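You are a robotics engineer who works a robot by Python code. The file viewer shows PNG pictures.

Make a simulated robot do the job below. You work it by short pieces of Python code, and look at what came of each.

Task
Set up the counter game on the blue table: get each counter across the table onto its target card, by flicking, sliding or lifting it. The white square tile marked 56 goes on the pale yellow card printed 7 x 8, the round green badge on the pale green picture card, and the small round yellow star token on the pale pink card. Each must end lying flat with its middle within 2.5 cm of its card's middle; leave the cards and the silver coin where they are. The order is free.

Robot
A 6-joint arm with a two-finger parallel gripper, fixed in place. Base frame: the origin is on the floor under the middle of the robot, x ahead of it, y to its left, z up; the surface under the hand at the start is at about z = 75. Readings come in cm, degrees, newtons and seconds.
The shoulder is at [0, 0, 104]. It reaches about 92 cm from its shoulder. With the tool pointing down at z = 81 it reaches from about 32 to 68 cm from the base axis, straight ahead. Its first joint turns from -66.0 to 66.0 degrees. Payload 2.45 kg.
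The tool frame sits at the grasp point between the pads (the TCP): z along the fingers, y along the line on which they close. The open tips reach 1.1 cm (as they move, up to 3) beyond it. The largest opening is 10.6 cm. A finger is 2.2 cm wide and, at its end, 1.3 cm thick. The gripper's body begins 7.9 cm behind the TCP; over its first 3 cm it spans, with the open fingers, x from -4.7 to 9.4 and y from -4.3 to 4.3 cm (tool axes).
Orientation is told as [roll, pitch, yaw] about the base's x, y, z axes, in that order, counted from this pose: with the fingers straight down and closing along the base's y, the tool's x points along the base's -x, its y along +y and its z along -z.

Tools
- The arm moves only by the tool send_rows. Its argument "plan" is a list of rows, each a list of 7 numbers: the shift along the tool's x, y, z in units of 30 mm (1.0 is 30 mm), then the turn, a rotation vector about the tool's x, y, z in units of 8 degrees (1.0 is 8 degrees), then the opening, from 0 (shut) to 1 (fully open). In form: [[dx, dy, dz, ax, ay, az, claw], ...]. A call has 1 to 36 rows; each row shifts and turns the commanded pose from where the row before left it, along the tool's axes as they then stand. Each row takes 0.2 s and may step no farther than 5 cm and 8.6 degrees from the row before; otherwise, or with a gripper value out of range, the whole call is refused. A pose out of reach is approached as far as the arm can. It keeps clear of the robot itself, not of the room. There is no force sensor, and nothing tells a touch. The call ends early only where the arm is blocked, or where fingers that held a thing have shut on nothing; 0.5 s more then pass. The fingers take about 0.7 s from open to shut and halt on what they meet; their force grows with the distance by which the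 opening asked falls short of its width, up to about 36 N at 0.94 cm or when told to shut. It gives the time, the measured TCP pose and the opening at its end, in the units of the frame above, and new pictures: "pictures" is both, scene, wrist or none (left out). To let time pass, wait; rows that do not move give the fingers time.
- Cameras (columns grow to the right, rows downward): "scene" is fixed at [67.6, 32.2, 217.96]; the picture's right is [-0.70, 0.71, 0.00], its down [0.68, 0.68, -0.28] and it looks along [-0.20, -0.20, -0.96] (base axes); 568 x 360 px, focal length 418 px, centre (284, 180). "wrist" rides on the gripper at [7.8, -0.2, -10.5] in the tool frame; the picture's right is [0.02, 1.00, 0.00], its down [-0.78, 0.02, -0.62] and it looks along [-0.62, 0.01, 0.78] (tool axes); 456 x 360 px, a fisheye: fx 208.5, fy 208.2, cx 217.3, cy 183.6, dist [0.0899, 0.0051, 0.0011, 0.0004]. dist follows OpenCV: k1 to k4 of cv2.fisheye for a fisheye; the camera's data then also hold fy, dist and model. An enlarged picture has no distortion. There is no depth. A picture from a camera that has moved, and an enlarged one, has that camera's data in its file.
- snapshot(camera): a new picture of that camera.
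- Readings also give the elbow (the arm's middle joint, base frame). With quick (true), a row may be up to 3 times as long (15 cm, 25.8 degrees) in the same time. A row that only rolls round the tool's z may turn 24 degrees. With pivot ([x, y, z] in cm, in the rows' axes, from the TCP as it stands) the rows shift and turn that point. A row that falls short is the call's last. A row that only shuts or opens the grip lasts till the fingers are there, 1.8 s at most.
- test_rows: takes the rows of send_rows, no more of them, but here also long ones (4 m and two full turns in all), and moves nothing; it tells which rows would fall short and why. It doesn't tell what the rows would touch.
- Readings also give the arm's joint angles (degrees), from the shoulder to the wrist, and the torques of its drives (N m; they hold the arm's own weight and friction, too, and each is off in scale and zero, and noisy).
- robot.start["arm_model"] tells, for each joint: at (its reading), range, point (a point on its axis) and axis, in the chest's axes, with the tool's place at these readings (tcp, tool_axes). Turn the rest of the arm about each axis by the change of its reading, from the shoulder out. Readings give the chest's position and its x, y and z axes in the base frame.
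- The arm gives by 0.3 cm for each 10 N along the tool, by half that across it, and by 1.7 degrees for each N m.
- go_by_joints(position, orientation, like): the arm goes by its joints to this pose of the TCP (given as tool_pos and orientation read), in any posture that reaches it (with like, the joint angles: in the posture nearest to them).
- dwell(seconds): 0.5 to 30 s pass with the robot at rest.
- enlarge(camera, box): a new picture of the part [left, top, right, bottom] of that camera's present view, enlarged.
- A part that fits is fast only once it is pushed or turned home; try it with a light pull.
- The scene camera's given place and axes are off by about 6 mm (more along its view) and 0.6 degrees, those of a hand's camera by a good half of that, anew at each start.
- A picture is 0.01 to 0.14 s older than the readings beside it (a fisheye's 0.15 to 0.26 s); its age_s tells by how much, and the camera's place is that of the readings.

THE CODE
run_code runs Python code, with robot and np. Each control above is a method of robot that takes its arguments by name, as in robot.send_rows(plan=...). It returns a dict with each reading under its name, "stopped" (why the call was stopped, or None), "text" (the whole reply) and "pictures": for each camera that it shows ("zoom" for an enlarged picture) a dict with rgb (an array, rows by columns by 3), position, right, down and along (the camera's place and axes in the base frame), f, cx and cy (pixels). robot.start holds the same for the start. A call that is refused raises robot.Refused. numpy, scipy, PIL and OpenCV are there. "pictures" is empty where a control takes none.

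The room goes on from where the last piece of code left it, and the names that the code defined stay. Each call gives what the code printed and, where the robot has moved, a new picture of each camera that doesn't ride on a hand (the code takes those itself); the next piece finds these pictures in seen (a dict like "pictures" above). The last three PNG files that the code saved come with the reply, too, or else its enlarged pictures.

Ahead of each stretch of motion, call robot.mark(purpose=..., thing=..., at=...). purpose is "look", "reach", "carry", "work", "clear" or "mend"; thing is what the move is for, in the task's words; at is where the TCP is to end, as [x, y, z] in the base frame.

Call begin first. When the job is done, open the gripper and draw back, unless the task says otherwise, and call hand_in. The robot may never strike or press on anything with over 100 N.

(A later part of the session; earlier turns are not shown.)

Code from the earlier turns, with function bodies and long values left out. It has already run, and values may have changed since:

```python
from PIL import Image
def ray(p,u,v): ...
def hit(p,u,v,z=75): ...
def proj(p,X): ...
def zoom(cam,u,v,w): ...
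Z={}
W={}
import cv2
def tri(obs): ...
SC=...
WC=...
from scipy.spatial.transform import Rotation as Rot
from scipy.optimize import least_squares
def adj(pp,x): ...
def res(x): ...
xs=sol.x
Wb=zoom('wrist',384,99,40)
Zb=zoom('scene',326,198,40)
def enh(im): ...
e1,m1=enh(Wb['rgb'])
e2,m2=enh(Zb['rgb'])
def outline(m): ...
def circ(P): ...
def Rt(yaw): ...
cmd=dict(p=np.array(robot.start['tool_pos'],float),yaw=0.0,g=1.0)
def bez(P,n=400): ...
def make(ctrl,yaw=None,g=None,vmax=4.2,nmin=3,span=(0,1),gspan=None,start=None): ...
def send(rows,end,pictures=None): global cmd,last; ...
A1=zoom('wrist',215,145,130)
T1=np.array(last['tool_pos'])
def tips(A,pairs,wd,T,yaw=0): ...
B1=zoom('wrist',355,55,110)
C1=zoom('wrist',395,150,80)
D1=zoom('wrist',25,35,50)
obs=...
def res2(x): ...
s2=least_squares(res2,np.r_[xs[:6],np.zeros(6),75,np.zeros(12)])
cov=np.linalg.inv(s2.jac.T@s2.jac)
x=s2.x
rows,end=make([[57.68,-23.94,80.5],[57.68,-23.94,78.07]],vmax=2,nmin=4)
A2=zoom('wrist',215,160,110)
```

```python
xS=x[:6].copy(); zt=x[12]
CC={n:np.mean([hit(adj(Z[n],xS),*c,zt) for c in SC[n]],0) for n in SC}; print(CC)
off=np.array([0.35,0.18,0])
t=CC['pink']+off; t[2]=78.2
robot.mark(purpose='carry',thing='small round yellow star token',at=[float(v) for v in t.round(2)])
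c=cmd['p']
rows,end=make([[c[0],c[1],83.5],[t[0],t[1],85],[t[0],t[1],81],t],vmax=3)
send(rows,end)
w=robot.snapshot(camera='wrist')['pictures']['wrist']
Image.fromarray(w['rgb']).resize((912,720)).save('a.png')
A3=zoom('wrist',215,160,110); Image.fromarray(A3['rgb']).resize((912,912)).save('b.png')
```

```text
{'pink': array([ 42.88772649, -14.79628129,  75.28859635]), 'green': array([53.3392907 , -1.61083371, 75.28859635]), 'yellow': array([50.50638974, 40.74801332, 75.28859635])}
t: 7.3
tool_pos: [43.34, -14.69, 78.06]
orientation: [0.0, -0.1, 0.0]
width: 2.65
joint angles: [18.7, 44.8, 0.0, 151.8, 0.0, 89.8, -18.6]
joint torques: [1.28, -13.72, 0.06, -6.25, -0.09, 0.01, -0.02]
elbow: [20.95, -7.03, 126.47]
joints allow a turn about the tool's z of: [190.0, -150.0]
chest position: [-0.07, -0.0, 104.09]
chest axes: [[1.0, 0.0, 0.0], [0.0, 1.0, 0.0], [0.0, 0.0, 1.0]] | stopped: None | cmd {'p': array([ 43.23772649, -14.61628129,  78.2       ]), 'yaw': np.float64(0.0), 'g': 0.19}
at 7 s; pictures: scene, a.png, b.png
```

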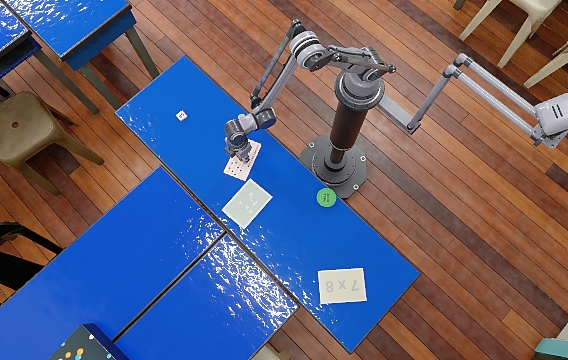

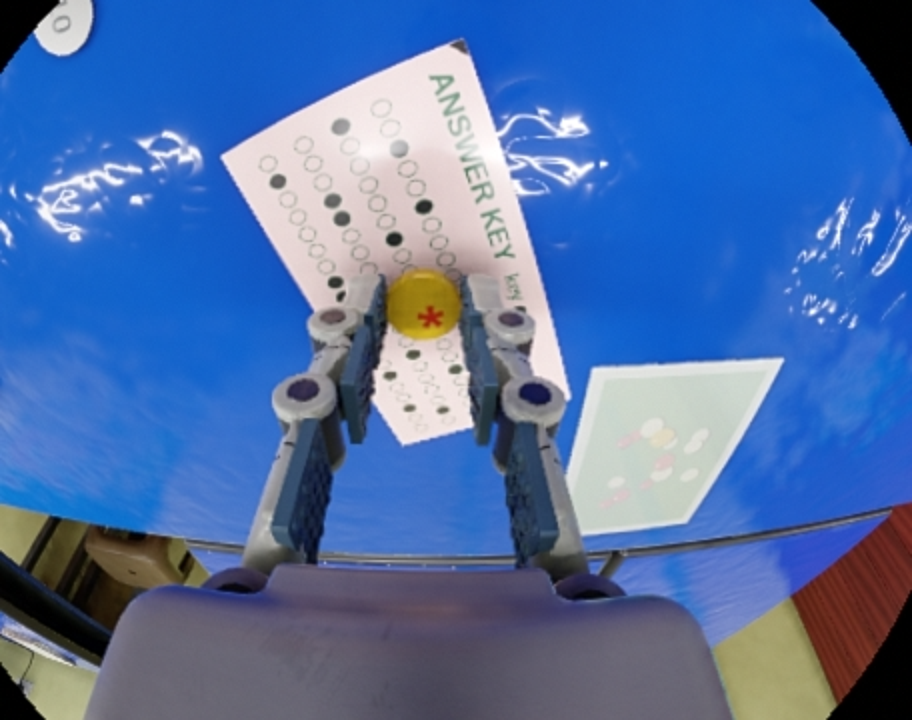

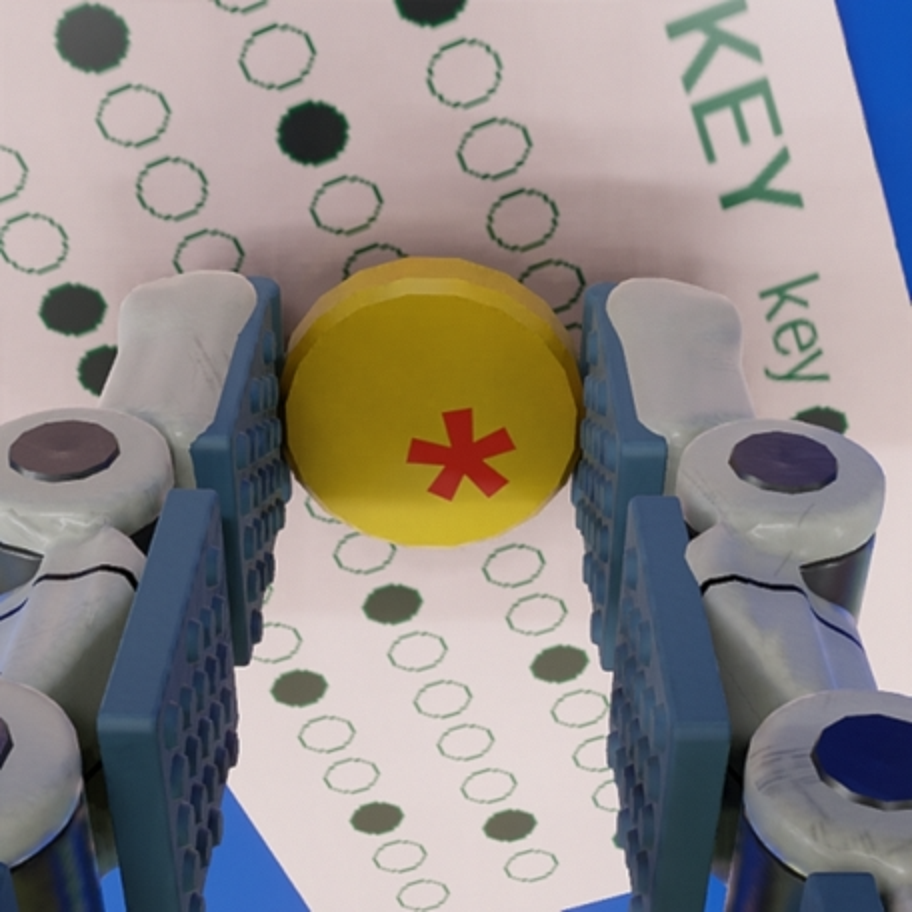

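```python
def fhit(w,u,v,z):
    K=np.array([[w['f'],0,w['cx']],[0,w['fy'],w['cy']],[0,0,1]])
    a=cv2.fisheye.undistortPoints(np.array([[[u,v]]],float),K,np.array(w['dist']))[0,0]
    d=w['along']+w['right']*a[0]+w['down']*a[1]; return w['position']+d*(z-w['position'][2])/d[2]
cc=np.mean([fhit(w,u/2,v/2,75.25) for u,v in [(221,157),(465,38),(570,398),(404,446)]],0)
tok=hit(A3,431/2,415/2,75.8)
print(cc,tok)
assert np.linalg.norm((cc-tok)[:2])<1
c=cmd['p']
robot.mark(purpose='clear',thing='small round yellow star token',at=[float(c[0]),float(c[1]),81.0])
st=dict(cmd,g=0.45)
r1,e1=make([[c[0],c[1],81]],start=st,nmin=2)
send([[0,0,0,0,0,0,0.45]]+r1,e1)
robot.mark(purpose='reach',thing='white square tile marked 56',at=[47.75,-42.8,78.2])
rows,end=make([[c[0],c[1]-3,85],[47.75,-42.8,87],[47.75,-42.8,82]],yaw=-3,g=0.48)
send(rows,end)
w=robot.snapshot(camera='wrist')['pictures']['wrist']
Image.fromarray(w['rgb']).resize((912,720)).save('a.png')
A4=zoom('wrist',215,145,130); Image.fromarray(A4['rgb']).resize((912,912)).save('b.png'); T4=np.array(last['tool_pos'])
```

```text
[ 42.73566919 -14.9593476   75.25      ] [ 43.00429669 -14.98451729  75.8       ]
t: 8.8
tool_pos: [43.25, -14.56, 81.02]
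orientation: [0.0, -0.1, 0.0]
width: 4.77
joint angles: [18.7, 40.1, 0.0, 147.5, 0.0, 89.8, -18.6]
joint torques: [1.19, -13.32, 0.1, -6.67, -0.07, -0.02, -0.05]
elbow: [18.82, -6.3, 127.94]
joints allow a turn about the tool's z of: [190.0, -150.0]
chest position: [-0.07, -0.0, 104.09]
chest axes: [[1.0, 0.0, 0.0], [0.0, 1.0, 0.0], [0.0, 0.0, 1.0]] | stopped: None | cmd {'p': array([ 43.23772649, -14.61628129,  81.        ]), 'yaw': np.float64(0.0), 'g': 0.45}
t: 11.3
tool_pos: [47.85, -42.97, 81.93]
orientation: [0.0, -0.2, -2.9]
width: 5.11
joint angles: [42.0, 64.9, 0.0, 116.0, 0.2, 89.9, -39.0]
joint torques: [0.79, -19.18, 0.08, -9.03, -0.15, -0.05, 0.02]
elbow: [20.79, -18.71, 117.39]
joints allow a turn about the tool's z of: [210.0, -130.0]
chest position: [-0.07, -0.0, 104.09]
chest axes: [[1.0, 0.0, 0.0], [0.0, 1.0, 0.0], [0.0, 0.0, 1.0]] | stopped: None | cmd {'p': array([ 47.75, -42.8 ,  82.  ]), 'yaw': np.float64(-3.0), 'g': 0.48}
at 11 s; pictures: scene, a.png, b.png
```

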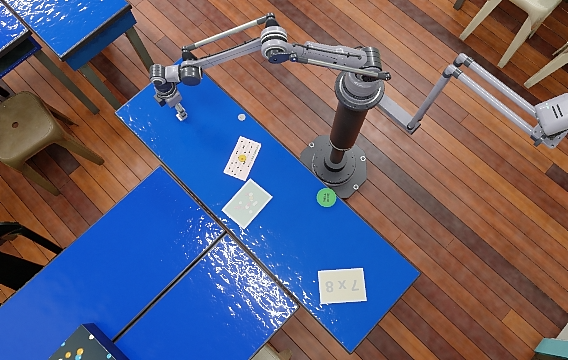

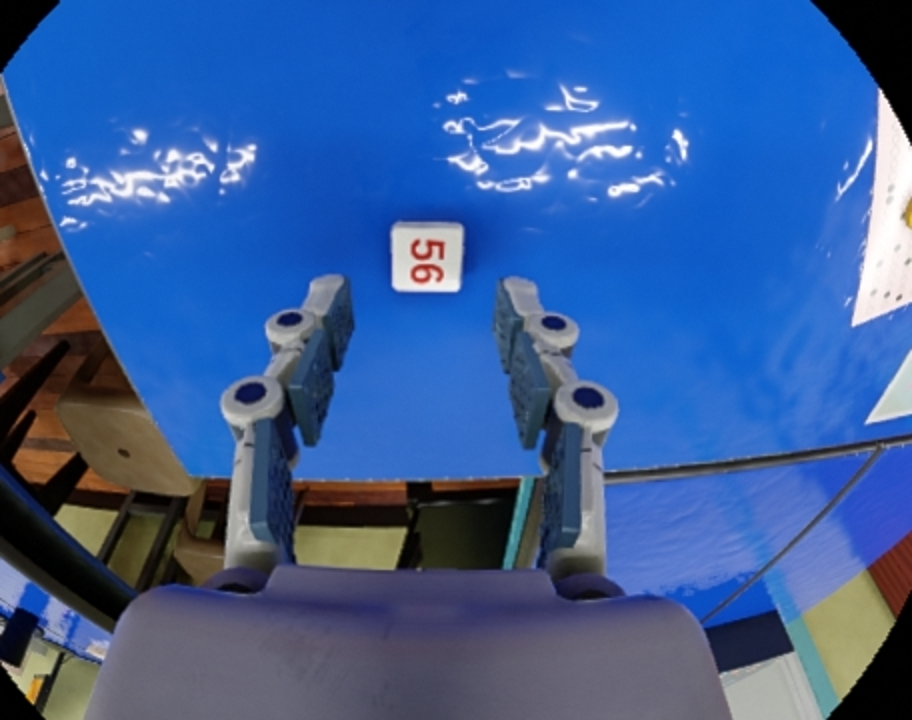

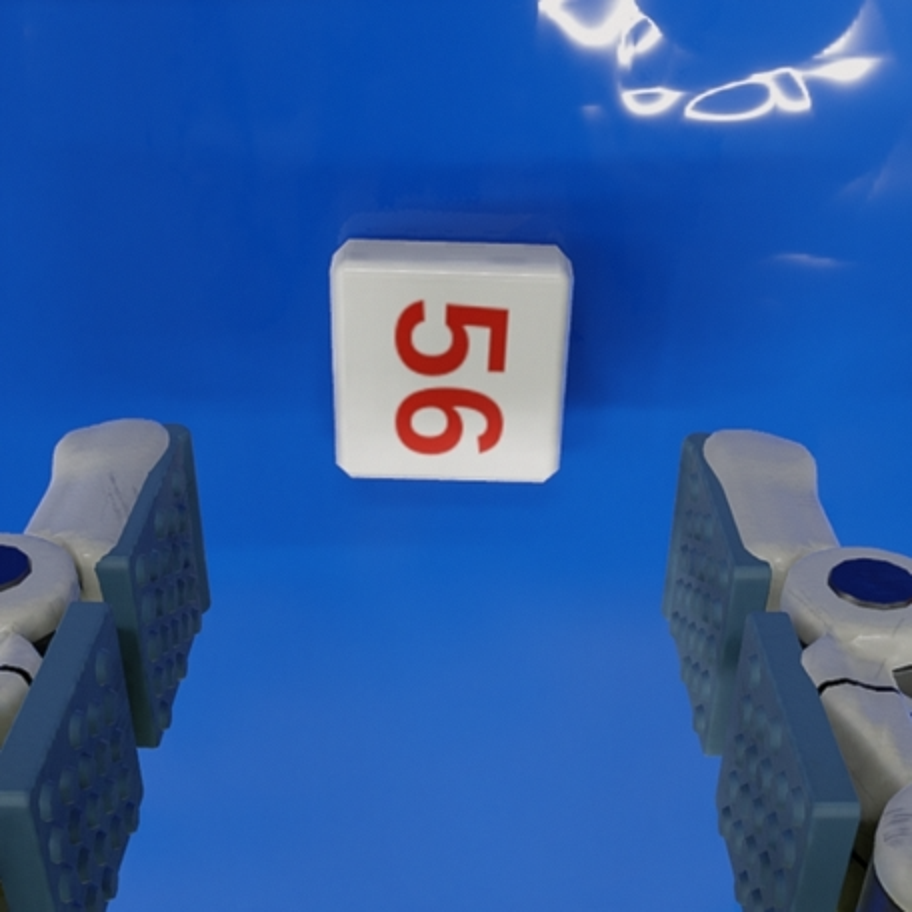

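```python
P=np.array([hit(A4,u/2,v/2,76.0) for u,v in [(330,266),(574,273),(559,483),(336,478)]]); print(P.round(2))
Rz=Rot.from_euler('z',-3,degrees=True).as_matrix()
fc=A4['position']+Rz@np.array([7.44,-0.22,0]); d=(P.mean(0)-fc); print(d)
assert np.linalg.norm(d[:2])<0.8
t=cmd['p']+d; t[2]=78.2
robot.mark(purpose='reach',thing='white square tile marked 56',at=[float(v) for v in t.round(2)])
rows,end=make([[t[0],t[1],80.3],t],vmax=2,nmin=4)
rows+= [[0,0,0,0,0,0,0.48],[0,0,0,0,0,0,0.2]]; end['g']=0.2
send(rows,end)
A5=zoom('wrist',215,160,110); Image.fromarray(A5['rgb']).save('b.png')
c=cmd['p']; t=CC['yellow']+off; t[2]=78.35
rows,end=make([[c[0],c[1],88],[c[0],c[1]+5,88],[t[0],t[1]-5,88],[t[0],t[1],88],[t[0],t[1],82],t],vmax=4.8)
print(len(rows),robot.test_rows(plan=rows)['text']); print(np.round(rows,2))
```

```text
[[ 45.89 -44.49  76.  ]
 [ 46.06 -41.54  76.  ]
 [ 48.91 -41.69  76.  ]
 [ 48.75 -44.68  76.  ]]
[ -0.04406162   0.10868523 -16.37      ]
t: 13.0
tool_pos: [47.71, -42.63, 78.15]
orientation: [-0.1, -0.3, -2.9]
width: 3.0
joint angles: [41.9, 68.8, 0.0, 120.3, 0.2, 89.8, -39.0]
joint torques: [1.21, -19.0, 0.0, -8.79, -0.06, 0.02, -0.05]
elbow: [21.55, -19.45, 115.4]
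joints allow a turn about the tool's z of: [210.0, -130.0]
chest position: [-0.07, -0.0, 104.09]
chest axes: [[1.0, 0.0, 0.0], [0.0, 1.0, 0.0], [0.0, 0.0, 1.0]] | stopped: None | cmd {'p': array([ 47.70593838, -42.69131477,  78.2       ]), 'yaw': np.float64(-3.0), 'g': 0.2}
23 every row is in reach
[[ 0.    0.01 -0.25  0.    0.   -0.    0.2 ]
 [ 0.    0.16 -0.74  0.    0.   -0.    0.2 ]
 [ 0.02  0.92 -0.84  0.    0.   -0.    0.2 ]
 [ 0.02  1.45 -0.47  0.    0.   -0.    0.2 ]
 [ 0.02  1.51 -0.26  0.    0.   -0.    0.2 ]
 [ 0.02  1.52 -0.17  0.    0.   -0.    0.2 ]
 [ 0.02  1.52 -0.11  0.    0.   -0.    0.2 ]
 [ 0.02  1.53 -0.08  0.    0.   -0.    0.2 ]
 [ 0.02  1.53 -0.05  0.    0.   -0.    0.2 ]
 [ 0.02  1.53 -0.04  0.    0.   -0.    0.2 ]
 [ 0.02  1.53 -0.02  0.    0.   -0.    0.2 ]
 [ 0.02  1.53 -0.    0.    0.   -0.    0.2 ]
 [ 0.02  1.53  0.01  0.    0.   -0.    0.2 ]
 [ 0.02  1.53  0.03  0.    0.   -0.    0.2 ]
 [ 0.02  1.53  0.05  0.    0.   -0.    0.2 ]
 [ 0.02  1.53  0.07  0.    0.   -0.    0.2 ]
 [ 0.02  1.53  0.11  0.    0.   -0.    0.2 ]
 [ 0.02  1.52  0.16  0.    0.   -0.    0.2 ]
 [ 0.02  1.51  0.25  0.    0.   -0.    0.2 ]
 [ 0.02  1.46  0.45  0.    0.   -0.    0.2 ]
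 [ 0.02  0.91  0.85  0.    0.   -0.    0.2 ]
 [ 0.    0.12  0.75  0.    0.   -0.    0.2 ]
 [ 0.    0.    0.25  0.    0.   -0.    0.2 ]]
at 13 s; pictures: scene, b.png
```

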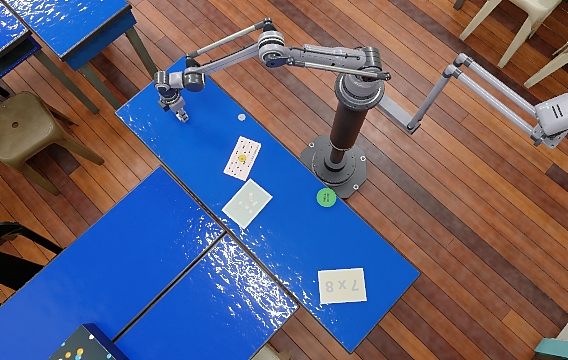

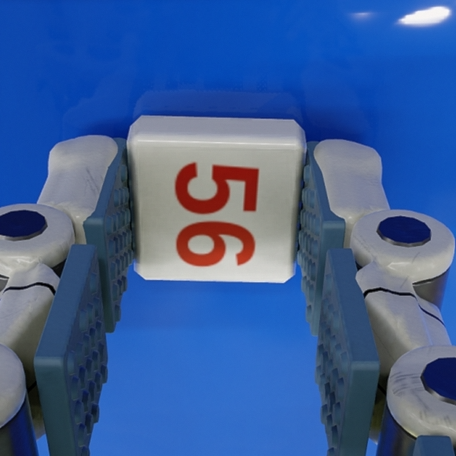

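```python
robot.mark(purpose='carry',thing='white square tile marked 56',at=[float(v) for v in t.round(2)])
rows[-1][2]-=0.06; rows.append([0,0,0.06,0,0,0,0.2])
send(rows,end)
w=robot.snapshot(camera='wrist')['pictures']['wrist']
Image.fromarray(w['rgb']).resize((912,720)).save('a.png')
A6=zoom('wrist',215,160,110); Image.fromarray(A6['rgb']).save('b.png')
```

```text
t: 18.1
tool_pos: [50.91, 40.93, 78.26]
orientation: [-0.1, -0.1, -2.9]
width: 3.0
joint angles: [-38.8, 71.8, 0.0, 116.6, 0.0, 89.9, 41.7]
joint torques: [0.98, -19.74, 0.0, -9.05, -0.11, 0.08, -0.02]
elbow: [22.89, 18.47, 114.07]
joints allow a turn about the tool's z of: [130.0, -210.0]
chest position: [-0.07, -0.0, 104.09]
chest axes: [[1.0, 0.0, 0.0], [0.0, 1.0, 0.0], [0.0, 0.0, 1.0]] | stopped: None | cmd {'p': array([50.85638974, 40.92801332, 78.35      ]), 'yaw': np.float64(-3.0), 'g': 0.2}
at 18 s; pictures: scene, a.png, b.png
```

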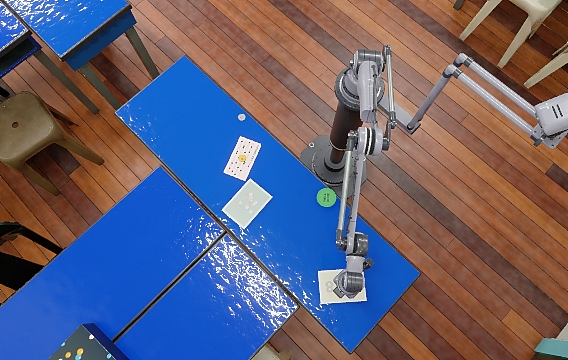

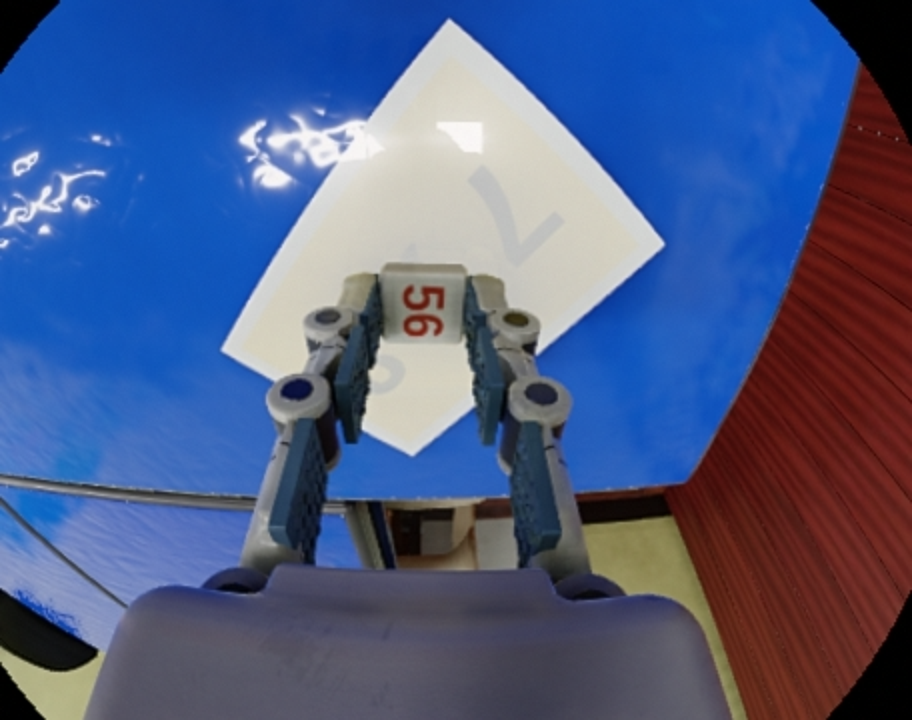

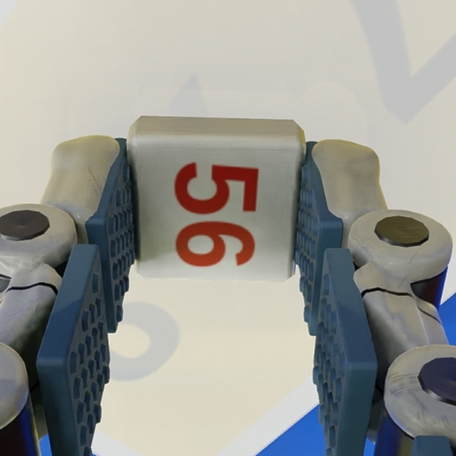

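```python
cc=np.mean([fhit(w,u/2,v/2,75.25) for u,v in [(221,350),(449,17),(665,244),(413,456)]],0)
tok=hit(A6,216,209,76.1); print(cc,tok)
assert np.linalg.norm((cc-tok)[:2])<1
c=cmd['p']
st=dict(cmd,g=0.48)
r1,e1=make([[c[0],c[1],81]],start=st,nmin=2)
rows,end=make([[c[0]-1.5,c[1]-2,85],[32.75,16.85,87],[32.75,16.85,81.5]],yaw=0,g=0.8,start=e1)
tt=robot.test_rows(plan=r1+rows)['text']; print(tt); assert 'every row' in tt
robot.mark(purpose='clear',thing='white square tile marked 56',at=[float(c[0]),float(c[1]),81.0])
send([[0,0,0,0,0,0,0.48]]+r1,e1)
robot.mark(purpose='reach',thing='round green badge',at=[32.75,16.85,77.55])
send(rows,end)
w=robot.snapshot(camera='wrist')['pictures']['wrist']
Image.fromarray(w['rgb']).resize((912,720)).save('a.png')
A7=zoom('wrist',215,140,170); Image.fromarray(A7['rgb']).resize((912,912)).save('b.png'); T7=np.array(last['tool_pos'])
```

```text
[50.52986623 40.61212673 75.25      ] [50.54233948 40.59794232 76.1       ]
every row is in reach
t: 19.4
tool_pos: [51.08, 40.94, 81.14]
orientation: [-0.1, -0.1, -2.9]
width: 5.08
joint angles: [-38.8, 68.8, 0.0, 114.0, 0.0, 89.9, 41.7]
joint torques: [1.22, -18.98, 0.06, -9.48, -0.06, 0.09, -0.07]
elbow: [22.93, 18.12, 115.29]
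joints allow a turn about the tool's z of: [130.0, -210.0]
chest position: [-0.07, -0.0, 104.09]
chest axes: [[1.0, 0.0, 0.0], [0.0, 1.0, 0.0], [0.0, 0.0, 1.0]] | stopped: None | cmd {'p': array([50.85638974, 40.92801332, 81.        ]), 'yaw': np.float64(-3.0), 'g': 0.48}
t: 22.1
tool_pos: [32.83, 16.77, 81.36]
orientation: [-0.2, 0.1, 0.1]
width: 8.43
joint angles: [-27.0, 31.0, 0.0, 157.9, 0.0, 90.2, 26.9]
joint torques: [0.71, -10.07, 0.12, -5.31, -0.13, 0.14, 0.0]
elbow: [14.42, 7.42, 130.6]
joints allow a turn about the tool's z of: [140.0, -200.0]
chest position: [-0.07, -0.0, 104.09]
chest axes: [[1.0, 0.0, 0.0], [0.0, 1.0, 0.0], [0.0, 0.0, 1.0]] | stopped: None | cmd {'p': array([32.75, 16.85, 81.5 ]), 'yaw': np.float64(0.0), 'g': 0.8}
at 22 s; pictures: scene, a.png, b.png
```

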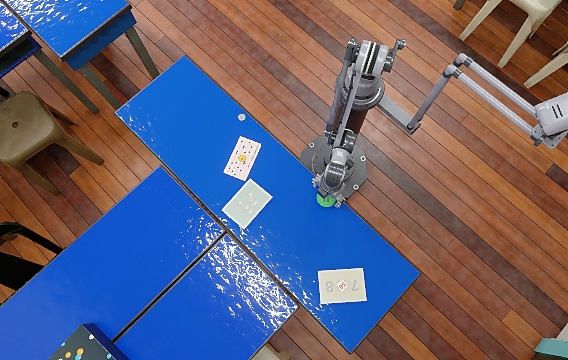

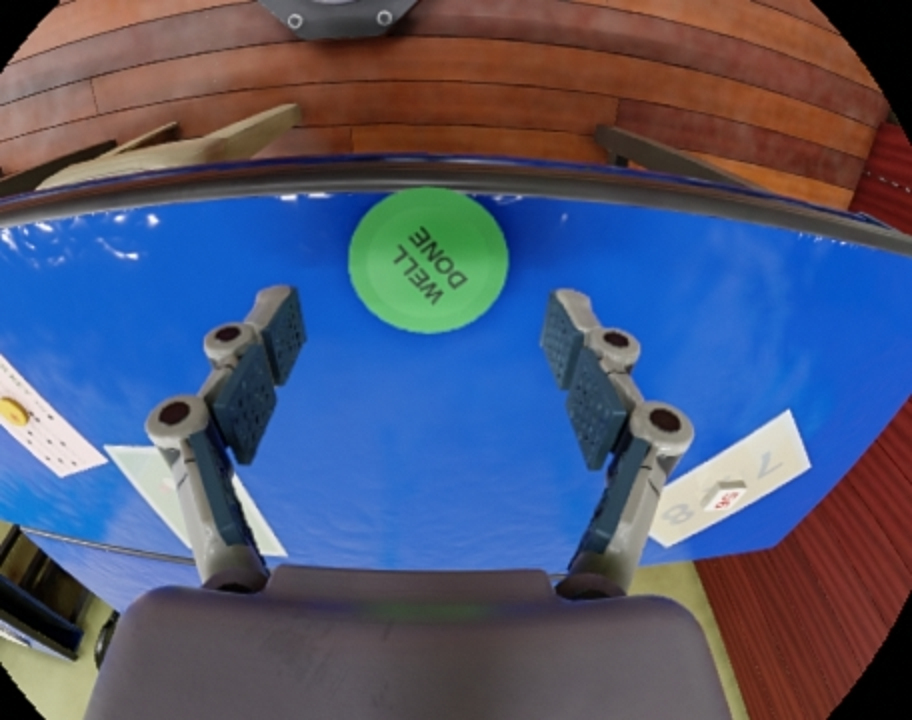

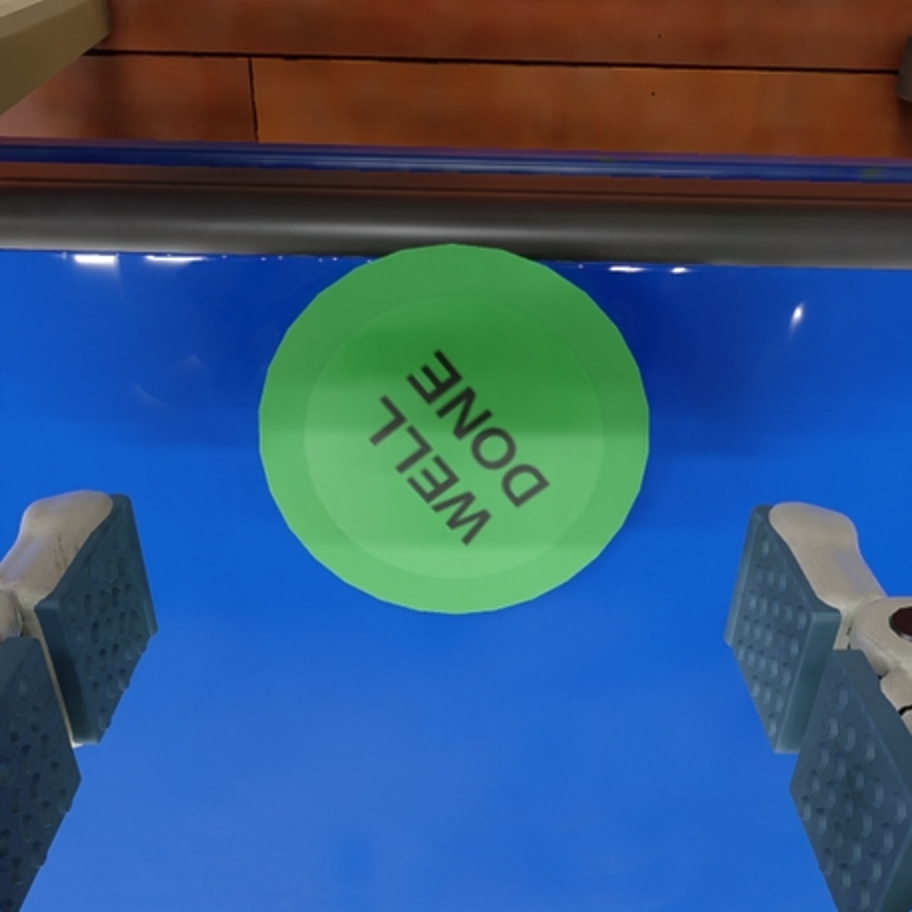

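```python
g=A7['rgb'].astype(float); m=(g[...,1]>g[...,2]+25)&(g[...,1]>g[...,0]+25)
for z in (75.4,75.6,75.8,76.0,76.2):
    print(z,circ(np.array([hit(A7,u+.5,v+.5,z) for u,v in outline(m)])),circ(np.array([hit(adj(Zb,xS),u+.5,v+.5,z) for u,v in outline(m2)])),circ(np.array([hit(adj(Wb,x[6:12]+x[13:19]),u+.5,v+.5,z) for u,v in outline(m1)])))
tips(A7,[((130/2,497/2),(753/2,508/2)),((158/2,630/2),(724/2,640/2))],8.45,A7['position'])
print(A7['position']+[7.44,-0.22,0])
```

```text
75.4 (array([32.43, 16.49]), np.float64(3.38), np.float64(0.015)) (array([32.3 , 16.59]), np.float64(3.37), np.float64(0.014)) (array([32.47, 16.97]), np.float64(3.39), np.float64(0.015))
75.6 (array([32.34, 16.49]), np.float64(3.34), np.float64(0.015)) (array([32.35, 16.61]), np.float64(3.37), np.float64(0.014)) (array([32.43, 16.78]), np.float64(3.37), np.float64(0.015))
75.8 (array([32.25, 16.49]), np.float64(3.3), np.float64(0.015)) (array([32.4 , 16.63]), np.float64(3.36), np.float64(0.014)) (array([32.39, 16.6 ]), np.float64(3.35), np.float64(0.015))
76.0 (array([32.16, 16.5 ]), np.float64(3.25), np.float64(0.015)) (array([32.45, 16.65]), np.float64(3.36), np.float64(0.014)) (array([32.36, 16.42]), np.float64(3.33), np.float64(0.015))
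76.2 (array([32.07, 16.5 ]), np.float64(3.21), np.float64(0.014)) (array([32.5 , 16.67]), np.float64(3.35), np.float64(0.014)) (array([32.32, 16.23]), np.float64(3.32), np.float64(0.015))
[  6.33  -4.44 -12.21] [  6.31   4.01 -12.23]
[  8.52  -4.44 -12.22] [  8.5    4.01 -12.23]
[32.4  16.37 91.83]
at 22 s; pictures: none, as the robot has not moved
```

```python
t=cmd['p']+[-0.08,0.12,0]; t[2]=77.58
robot.mark(purpose='reach',thing='round green badge',at=[float(v) for v in t.round(2)])
rows,end=make([[t[0],t[1],79.7],t],vmax=2,nmin=4)
rows+= [[0,0,0,0,0,0,0.8],[0,0,0,0,0,0,0.56]]; end['g']=0.56
send(rows,end)
A8=zoom('wrist',215,150,170); Image.fromarray(A8['rgb']).resize((912,912)).save('b.png')
```

```text
t: 24.0
tool_pos: [32.75, 17.0, 77.72]
orientation: [-0.1, 0.1, 0.1]
width: 5.96
joint angles: [-27.4, 39.2, 0.0, 165.5, 0.0, 90.1, 27.3]
joint torques: [1.32, -10.04, 0.03, -4.21, -0.18, 0.0, -0.06]
elbow: [17.51, 8.91, 128.31]
joints allow a turn about the tool's z of: [140.0, -200.0]
chest position: [-0.07, -0.0, 104.09]
chest axes: [[1.0, 0.0, 0.0], [0.0, 1.0, 0.0], [0.0, 0.0, 1.0]] | stopped: None | cmd {'p': array([32.67, 16.97, 77.58]), 'yaw': np.float64(0.0), 'g': 0.56}
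at 24 s; pictures: scene, b.png
```

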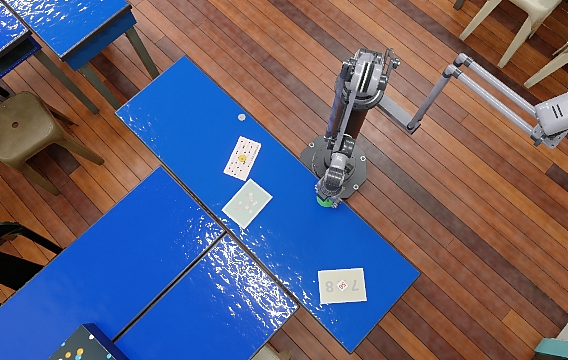

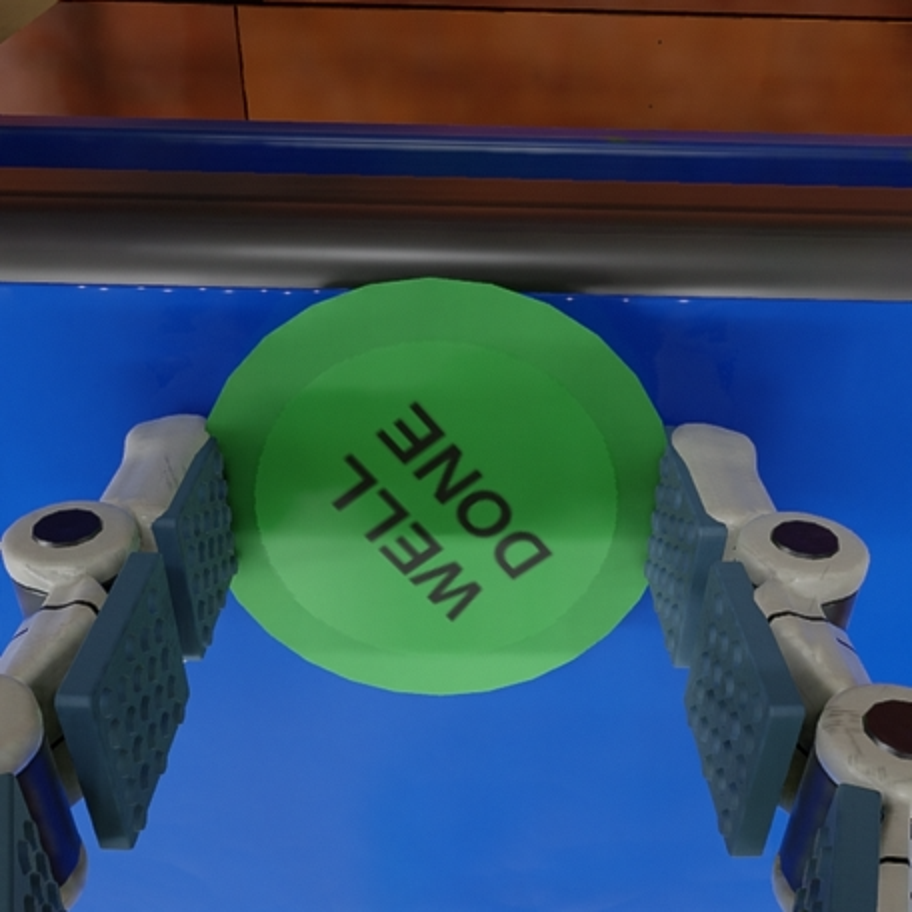

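```python
g=A8['rgb'].astype(float); m=(g[...,1]>g[...,2]+25)&(g[...,1]>g[...,0]+25)
ol=[(u,v) for u,v in outline(m) if v<205 or v>300]
for z in (75.2,75.4,75.6,75.8,76.0,76.2):
    print(z,circ(np.array([hit(A8,u+.5,v+.5,z) for u,v in ol])))
print(A8['position']+[7.44,-0.22,0])
a=zoom('wrist',168,152,50); b=zoom('wrist',256,152,50)
Image.fromarray(np.hstack([a['rgb'],b['rgb']])).resize((1368,684)).save('a.png')
Image.fromarray(zoom('scene',328,198,60)['rgb']).resize((1136,720)).save('b.png')
```

```text
75.2 (array([32.76, 16.4 ]), np.float64(3.49), np.float64(0.017))
75.4 (array([32.64, 16.4 ]), np.float64(3.43), np.float64(0.017))
75.6 (array([32.51, 16.41]), np.float64(3.38), np.float64(0.016))
75.8 (array([32.39, 16.41]), np.float64(3.33), np.float64(0.016))
76.0 (array([32.27, 16.42]), np.float64(3.27), np.float64(0.016))
76.2 (array([32.15, 16.42]), np.float64(3.22), np.float64(0.015))
[32.35 16.48 88.14]
at 24 s; pictures: a.png, b.png
```

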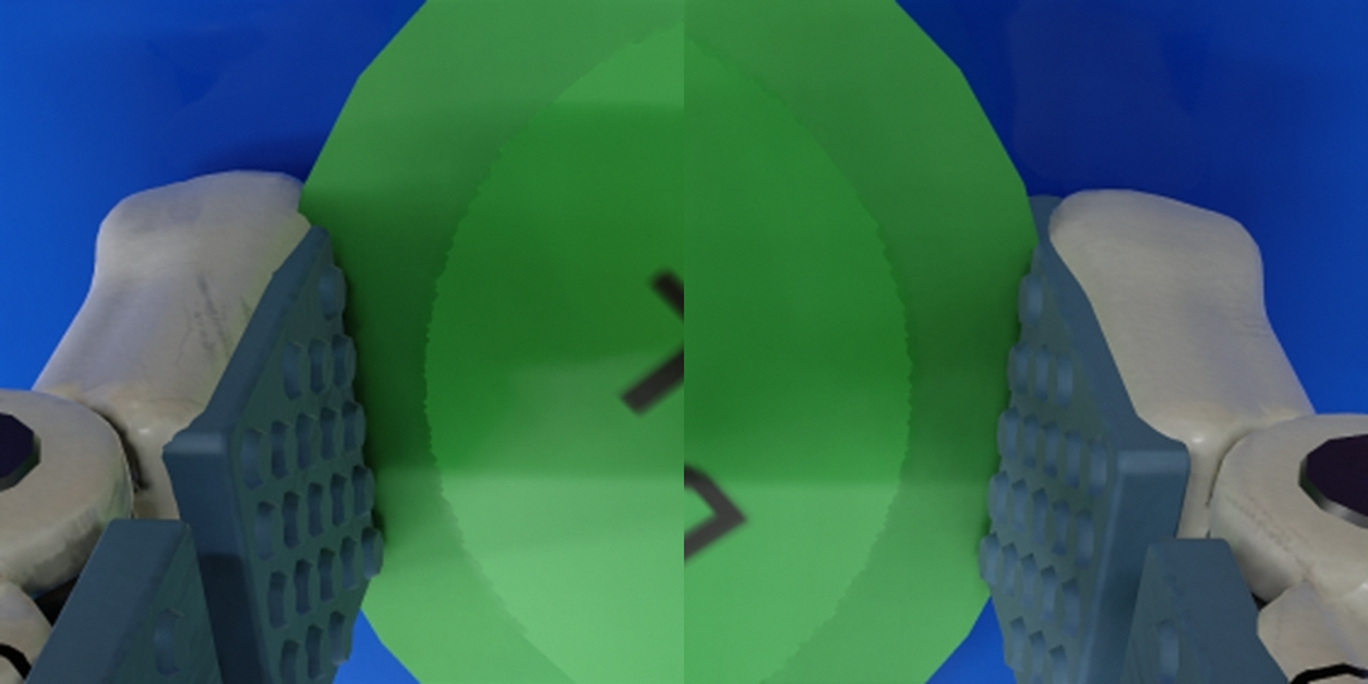

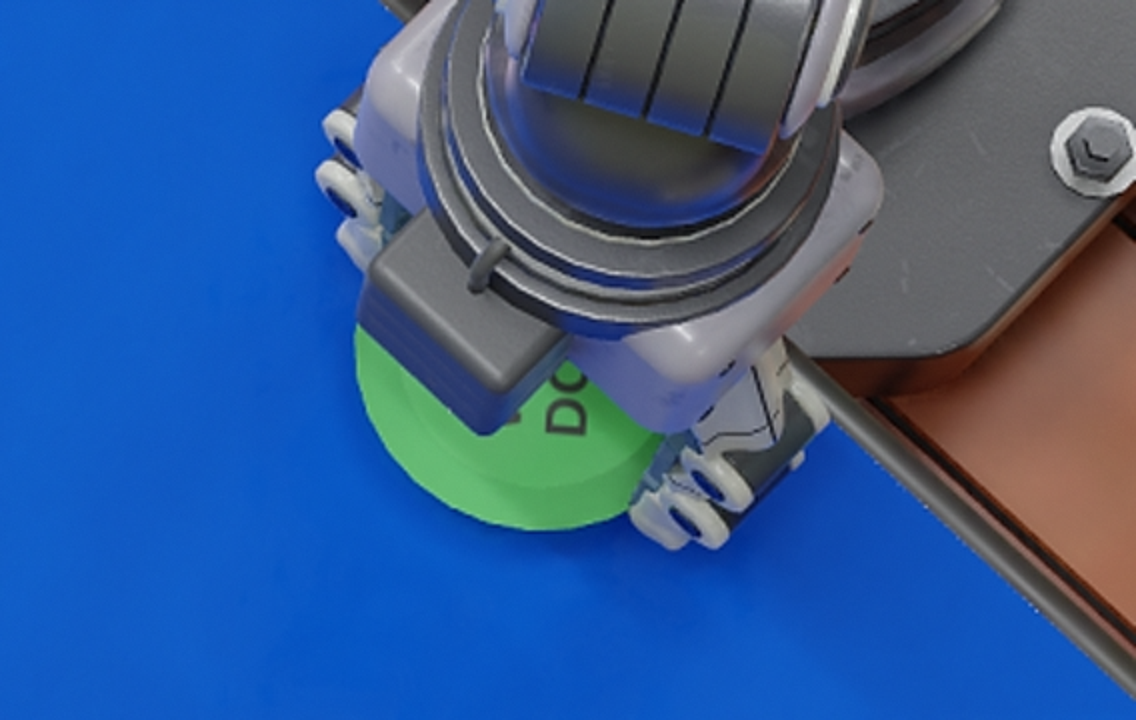

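```python
send([[0,0,0,0,0,0,0.47]],dict(cmd,g=0.47))
A9=zoom('wrist',215,150,170); Image.fromarray(A9['rgb']).resize((912,912)).save('b.png')
```

```text
t: 24.6
tool_pos: [32.76, 17.07, 77.71]
orientation: [-0.1, 0.1, 0.1]
width: 5.51
joint angles: [-27.3, 39.0, 0.0, 165.4, 0.0, 90.1, 27.2]
joint torques: [1.35, -8.85, 0.04, -3.7, -0.17, 0.03, -0.06]
elbow: [17.31, 9.05, 128.6]
joints allow a turn about the tool's z of: [140.0, -200.0]
chest position: [-0.08, -0.0, 104.09]
chest axes: [[1.0, 0.0, 0.0001], [0.0, 1.0, 0.0], [-0.0001, 0.0, 1.0]] | stopped: None | cmd {'p': array([32.67, 16.97, 77.58]), 'yaw': np.float64(0.0), 'g': 0.47}
at 25 s; pictures: scene, b.png
```

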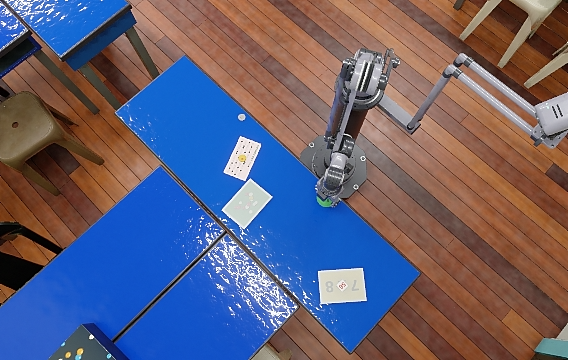

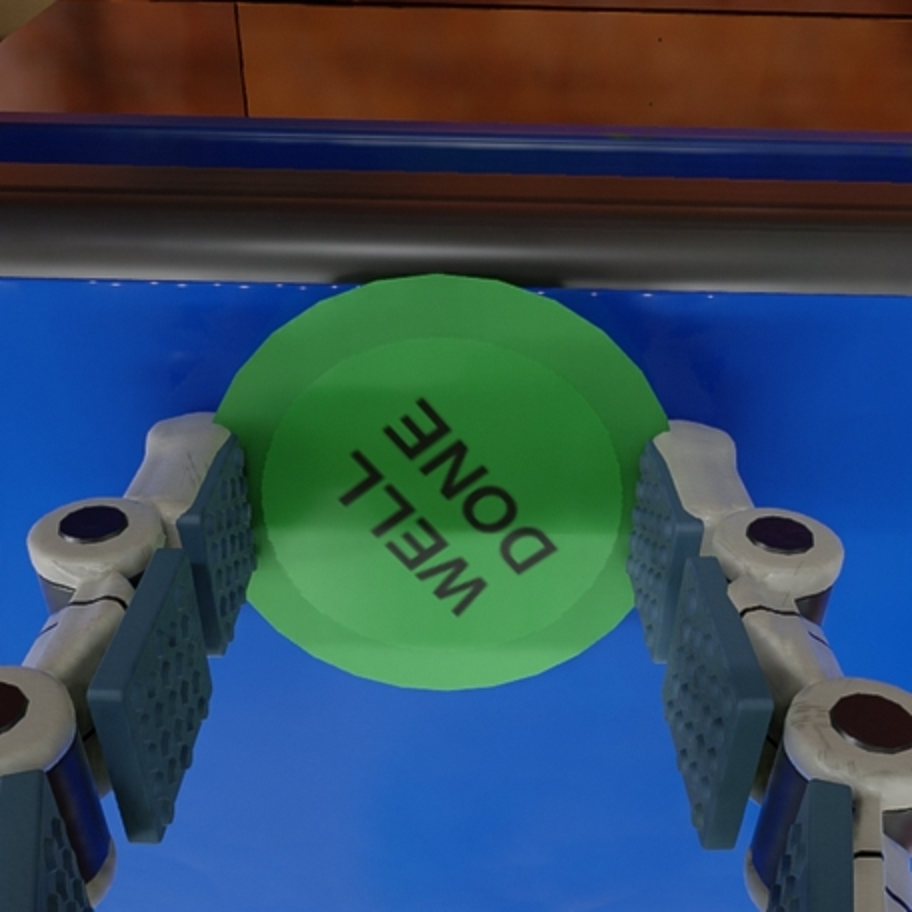

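```python
t=CC['green']+off; t[2]=77.97
robot.mark(purpose='carry',thing='round green badge',at=[float(v) for v in t.round(2)])
c=cmd['p']
rows,end=make([[c[0],c[1],79.3],[c[0]+0.5,c[1]-0.4,80.3]],nmin=3)
send(rows,end)
A10=zoom('wrist',215,150,170); Image.fromarray(A10['rgb']).resize((912,912)).save('b.png')
```

```text
t: 25.7
tool_pos: [33.18, 16.49, 80.19]
orientation: [-0.1, 0.1, 0.1]
width: 5.51
joint angles: [-26.4, 33.9, 0.0, 160.3, 0.0, 90.1, 26.3]
joint torques: [0.82, -10.98, 0.07, -5.39, -0.1, -0.01, -0.01]
elbow: [15.9, 7.89, 129.91]
joints allow a turn about the tool's z of: [140.0, -190.0]
chest position: [-0.07, -0.0, 104.09]
chest axes: [[1.0, 0.0, 0.0], [0.0, 1.0, 0.0], [0.0, 0.0, 1.0]] | stopped: None | cmd {'p': array([33.17, 16.57, 80.3 ]), 'yaw': np.float64(0.0), 'g': 0.47}
at 26 s; pictures: scene, b.png
```

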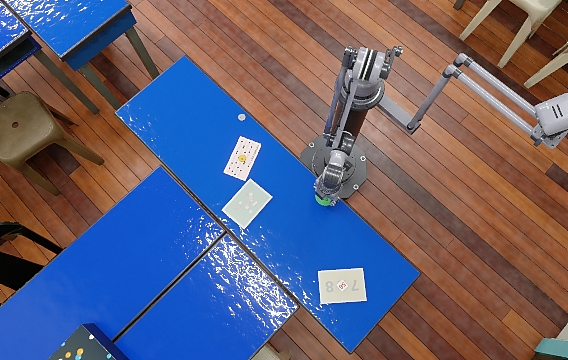

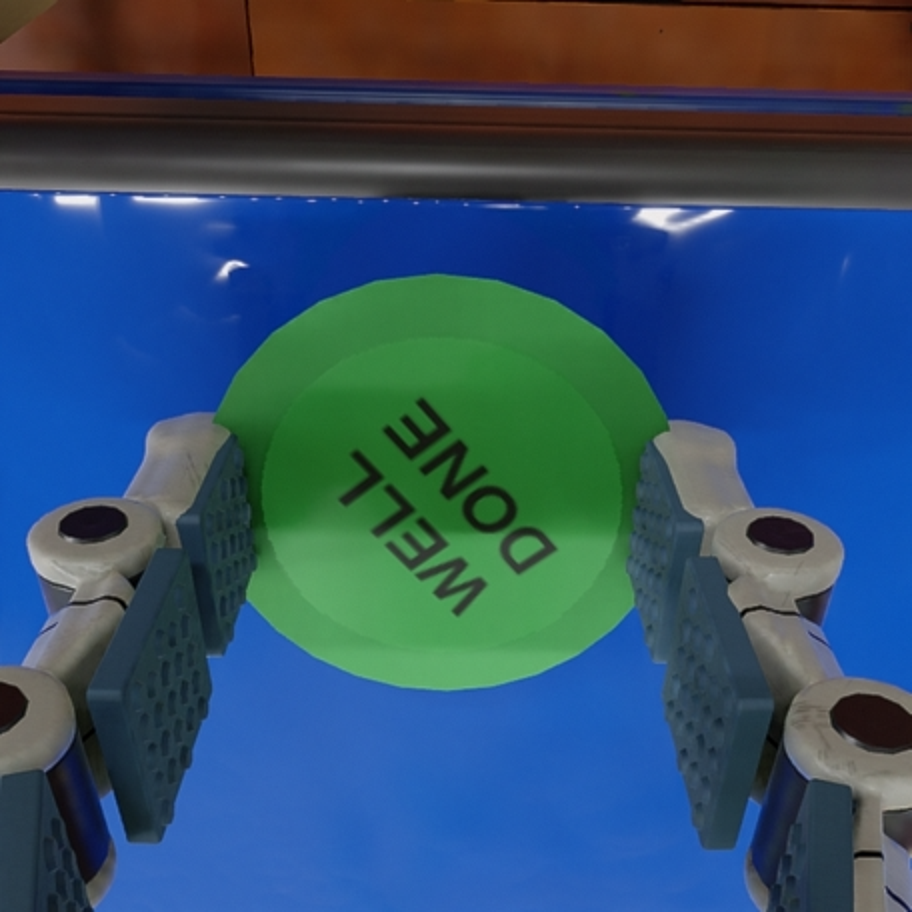

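```python
c=cmd['p']
rows,end=make([[c[0]+3,c[1]-2.7,83.5],[t[0],t[1],85],[t[0],t[1],81.5],t],vmax=3.8)
rows[-1][2]-=0.06; rows.append([0,0,0.06,0,0,0,0.47])
send(rows,end)
w=robot.snapshot(camera='wrist')['pictures']['wrist']
Image.fromarray(w['rgb']).resize((912,720)).save('a.png')
A11=zoom('wrist',215,150,170); Image.fromarray(A11['rgb']).resize((912,912)).save('b.png')
```

```text
t: 28.5
tool_pos: [53.77, -1.51, 77.98]
orientation: [-0.1, 0.1, 0.1]
width: 5.51
joint angles: [1.5, 53.7, 0.0, 139.5, 0.0, 90.1, -1.7]
joint torques: [1.2, -16.14, 0.08, -7.36, -0.06, 0.06, -0.04]
elbow: [25.24, -0.78, 122.41]
joints allow a turn about the tool's z of: [170.0, -170.0]
chest position: [-0.07, -0.0, 104.09]
chest axes: [[1.0, 0.0, 0.0], [0.0, 1.0, 0.0], [0.0, 0.0, 1.0]] | stopped: None | cmd {'p': array([53.6892907 , -1.43083371, 77.97      ]), 'yaw': np.float64(0.0), 'g': 0.47}
at 29 s; pictures: scene, a.png, b.png
```

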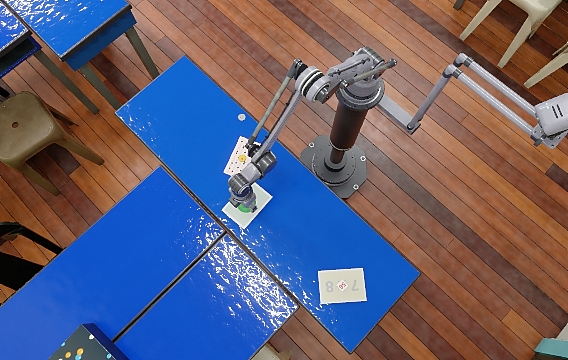

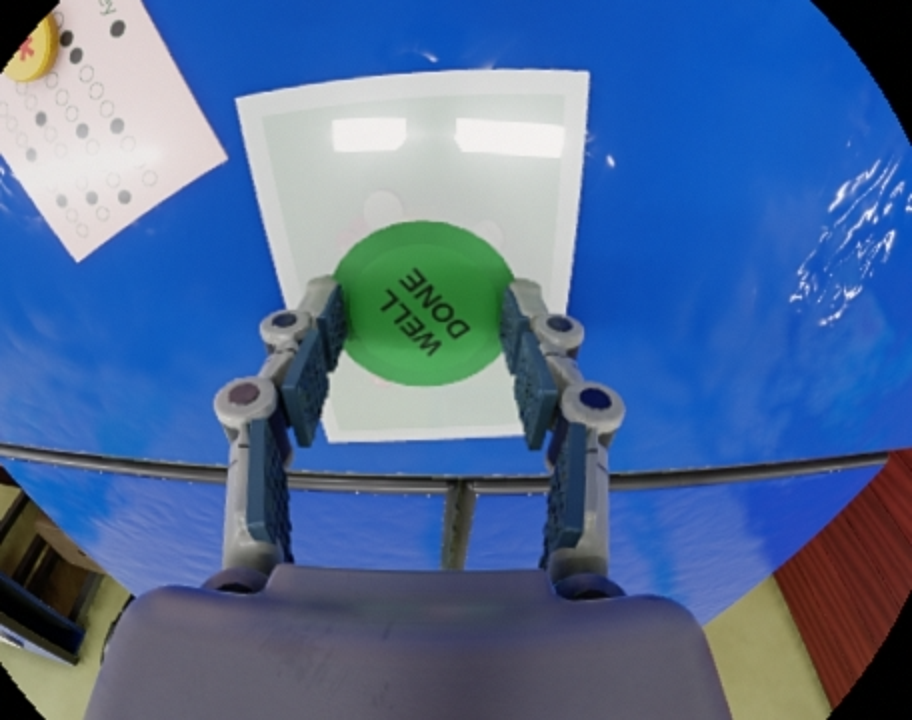

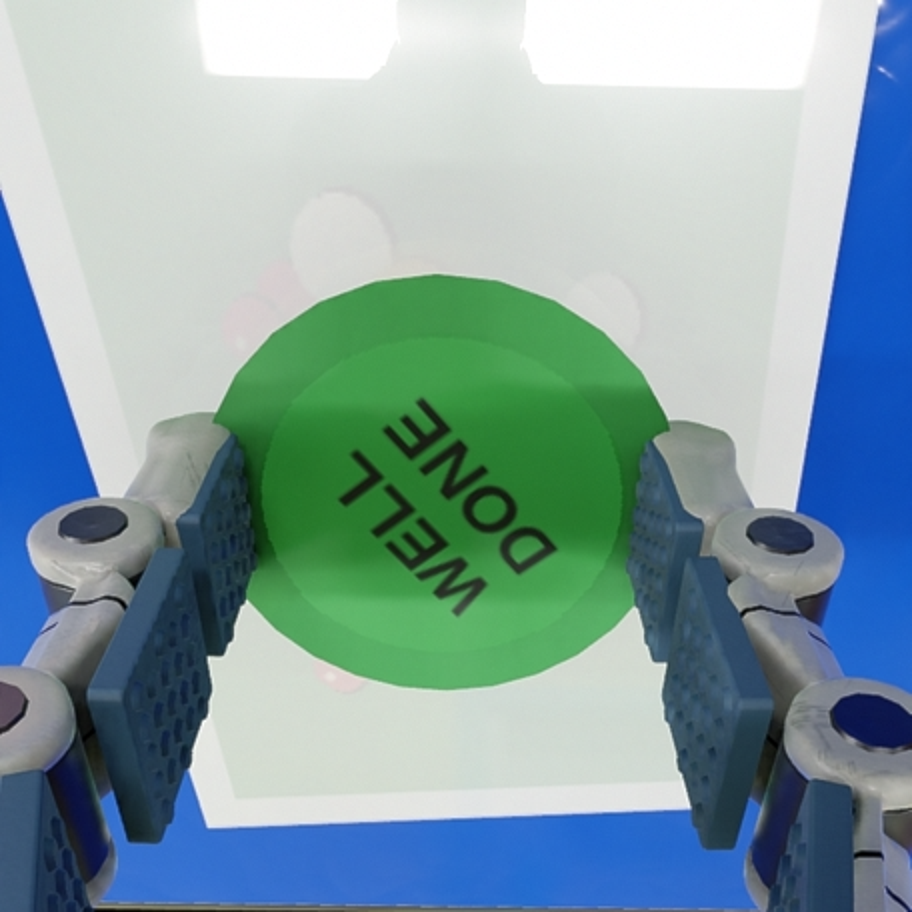

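```python
c=cmd['p']; goal=[41,1,95]
robot.mark(purpose='clear',thing='round green badge',at=goal)
send([[0,0,0,0,0,0,0.82]],dict(cmd,g=0.82))
A12=zoom('wrist',215,150,170); Image.fromarray(A12['rgb']).save('b.png')
g=A12['rgb'].astype(float); m=(g[...,1]>g[...,2]+25)&(g[...,1]>g[...,0]+25)
b=circ(np.array([hit(A12,u+.5,v+.5,75.85) for u,v in outline(m)])); print(b,CC['green'])
assert np.linalg.norm(b[0]-CC['green'][:2])<0.7
rows,end=make([[c[0],c[1],86],[c[0]-3,c[1],92],goal],g=1.0,gspan=(0.2,0.8))
send(rows,end)
F={n:zoom('scene',u,v,95) for n,(u,v) in dict(pink=(242,158),green=(247,203),yellow=(342,286)).items()}
F['coin']=zoom('scene',241,117,50)
Image.fromarray(np.vstack([np.hstack([F['pink']['rgb'],F['green']['rgb']]),np.hstack([F['yellow']['rgb'],F['coin']['rgb']])])).save('a.png')
w=robot.snapshot(camera='wrist')['pictures']['wrist']
Image.fromarray(w['rgb']).resize((912,720)).save('c.png')
```

```text
t: 29.3
tool_pos: [53.77, -1.51, 77.98]
orientation: [-0.1, 0.1, 0.1]
width: 8.72
joint angles: [1.5, 53.7, 0.0, 139.5, 0.0, 90.1, -1.7]
joint torques: [1.15, -15.92, 0.11, -7.43, -0.06, 0.05, -0.05]
elbow: [25.24, -0.78, 122.41]
joints allow a turn about the tool's z of: [170.0, -170.0]
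chest position: [-0.07, -0.0, 104.09]
chest axes: [[1.0, 0.0, 0.0], [0.0, 1.0, 0.0], [0.0, 0.0, 1.0]] | stopped: None | cmd {'p': array([53.6892907 , -1.43083371, 77.97      ]), 'yaw': np.float64(0.0), 'g': 0.82}
(array([53.75, -1.77]), np.float64(3.42), np.float64(0.013)) [53.3392907  -1.61083371 75.28859635]
t: 31.4
tool_pos: [41.08, 1.03, 94.96]
orientation: [-0.2, 0.0, 0.1]
width: 10.37
joint angles: [-1.4, 14.1, 0.0, 125.4, -0.1, 90.0, 1.3]
joint torques: [1.06, -9.63, -0.01, -8.9, -0.01, 0.13, -0.04]
elbow: [7.6, 0.28, 134.34]
joints allow a turn about the tool's z of: [170.0, -170.0]
chest position: [-0.07, -0.0, 104.09]
chest axes: [[1.0, 0.0, 0.0], [0.0, 1.0, 0.0], [0.0, 0.0, 1.0]] | stopped: None | cmd {'p': array([41.,  1., 95.]), 'yaw': np.float64(0.0), 'g': 1.0}
at 31 s; pictures: scene, b.png, a.png, c.png
```

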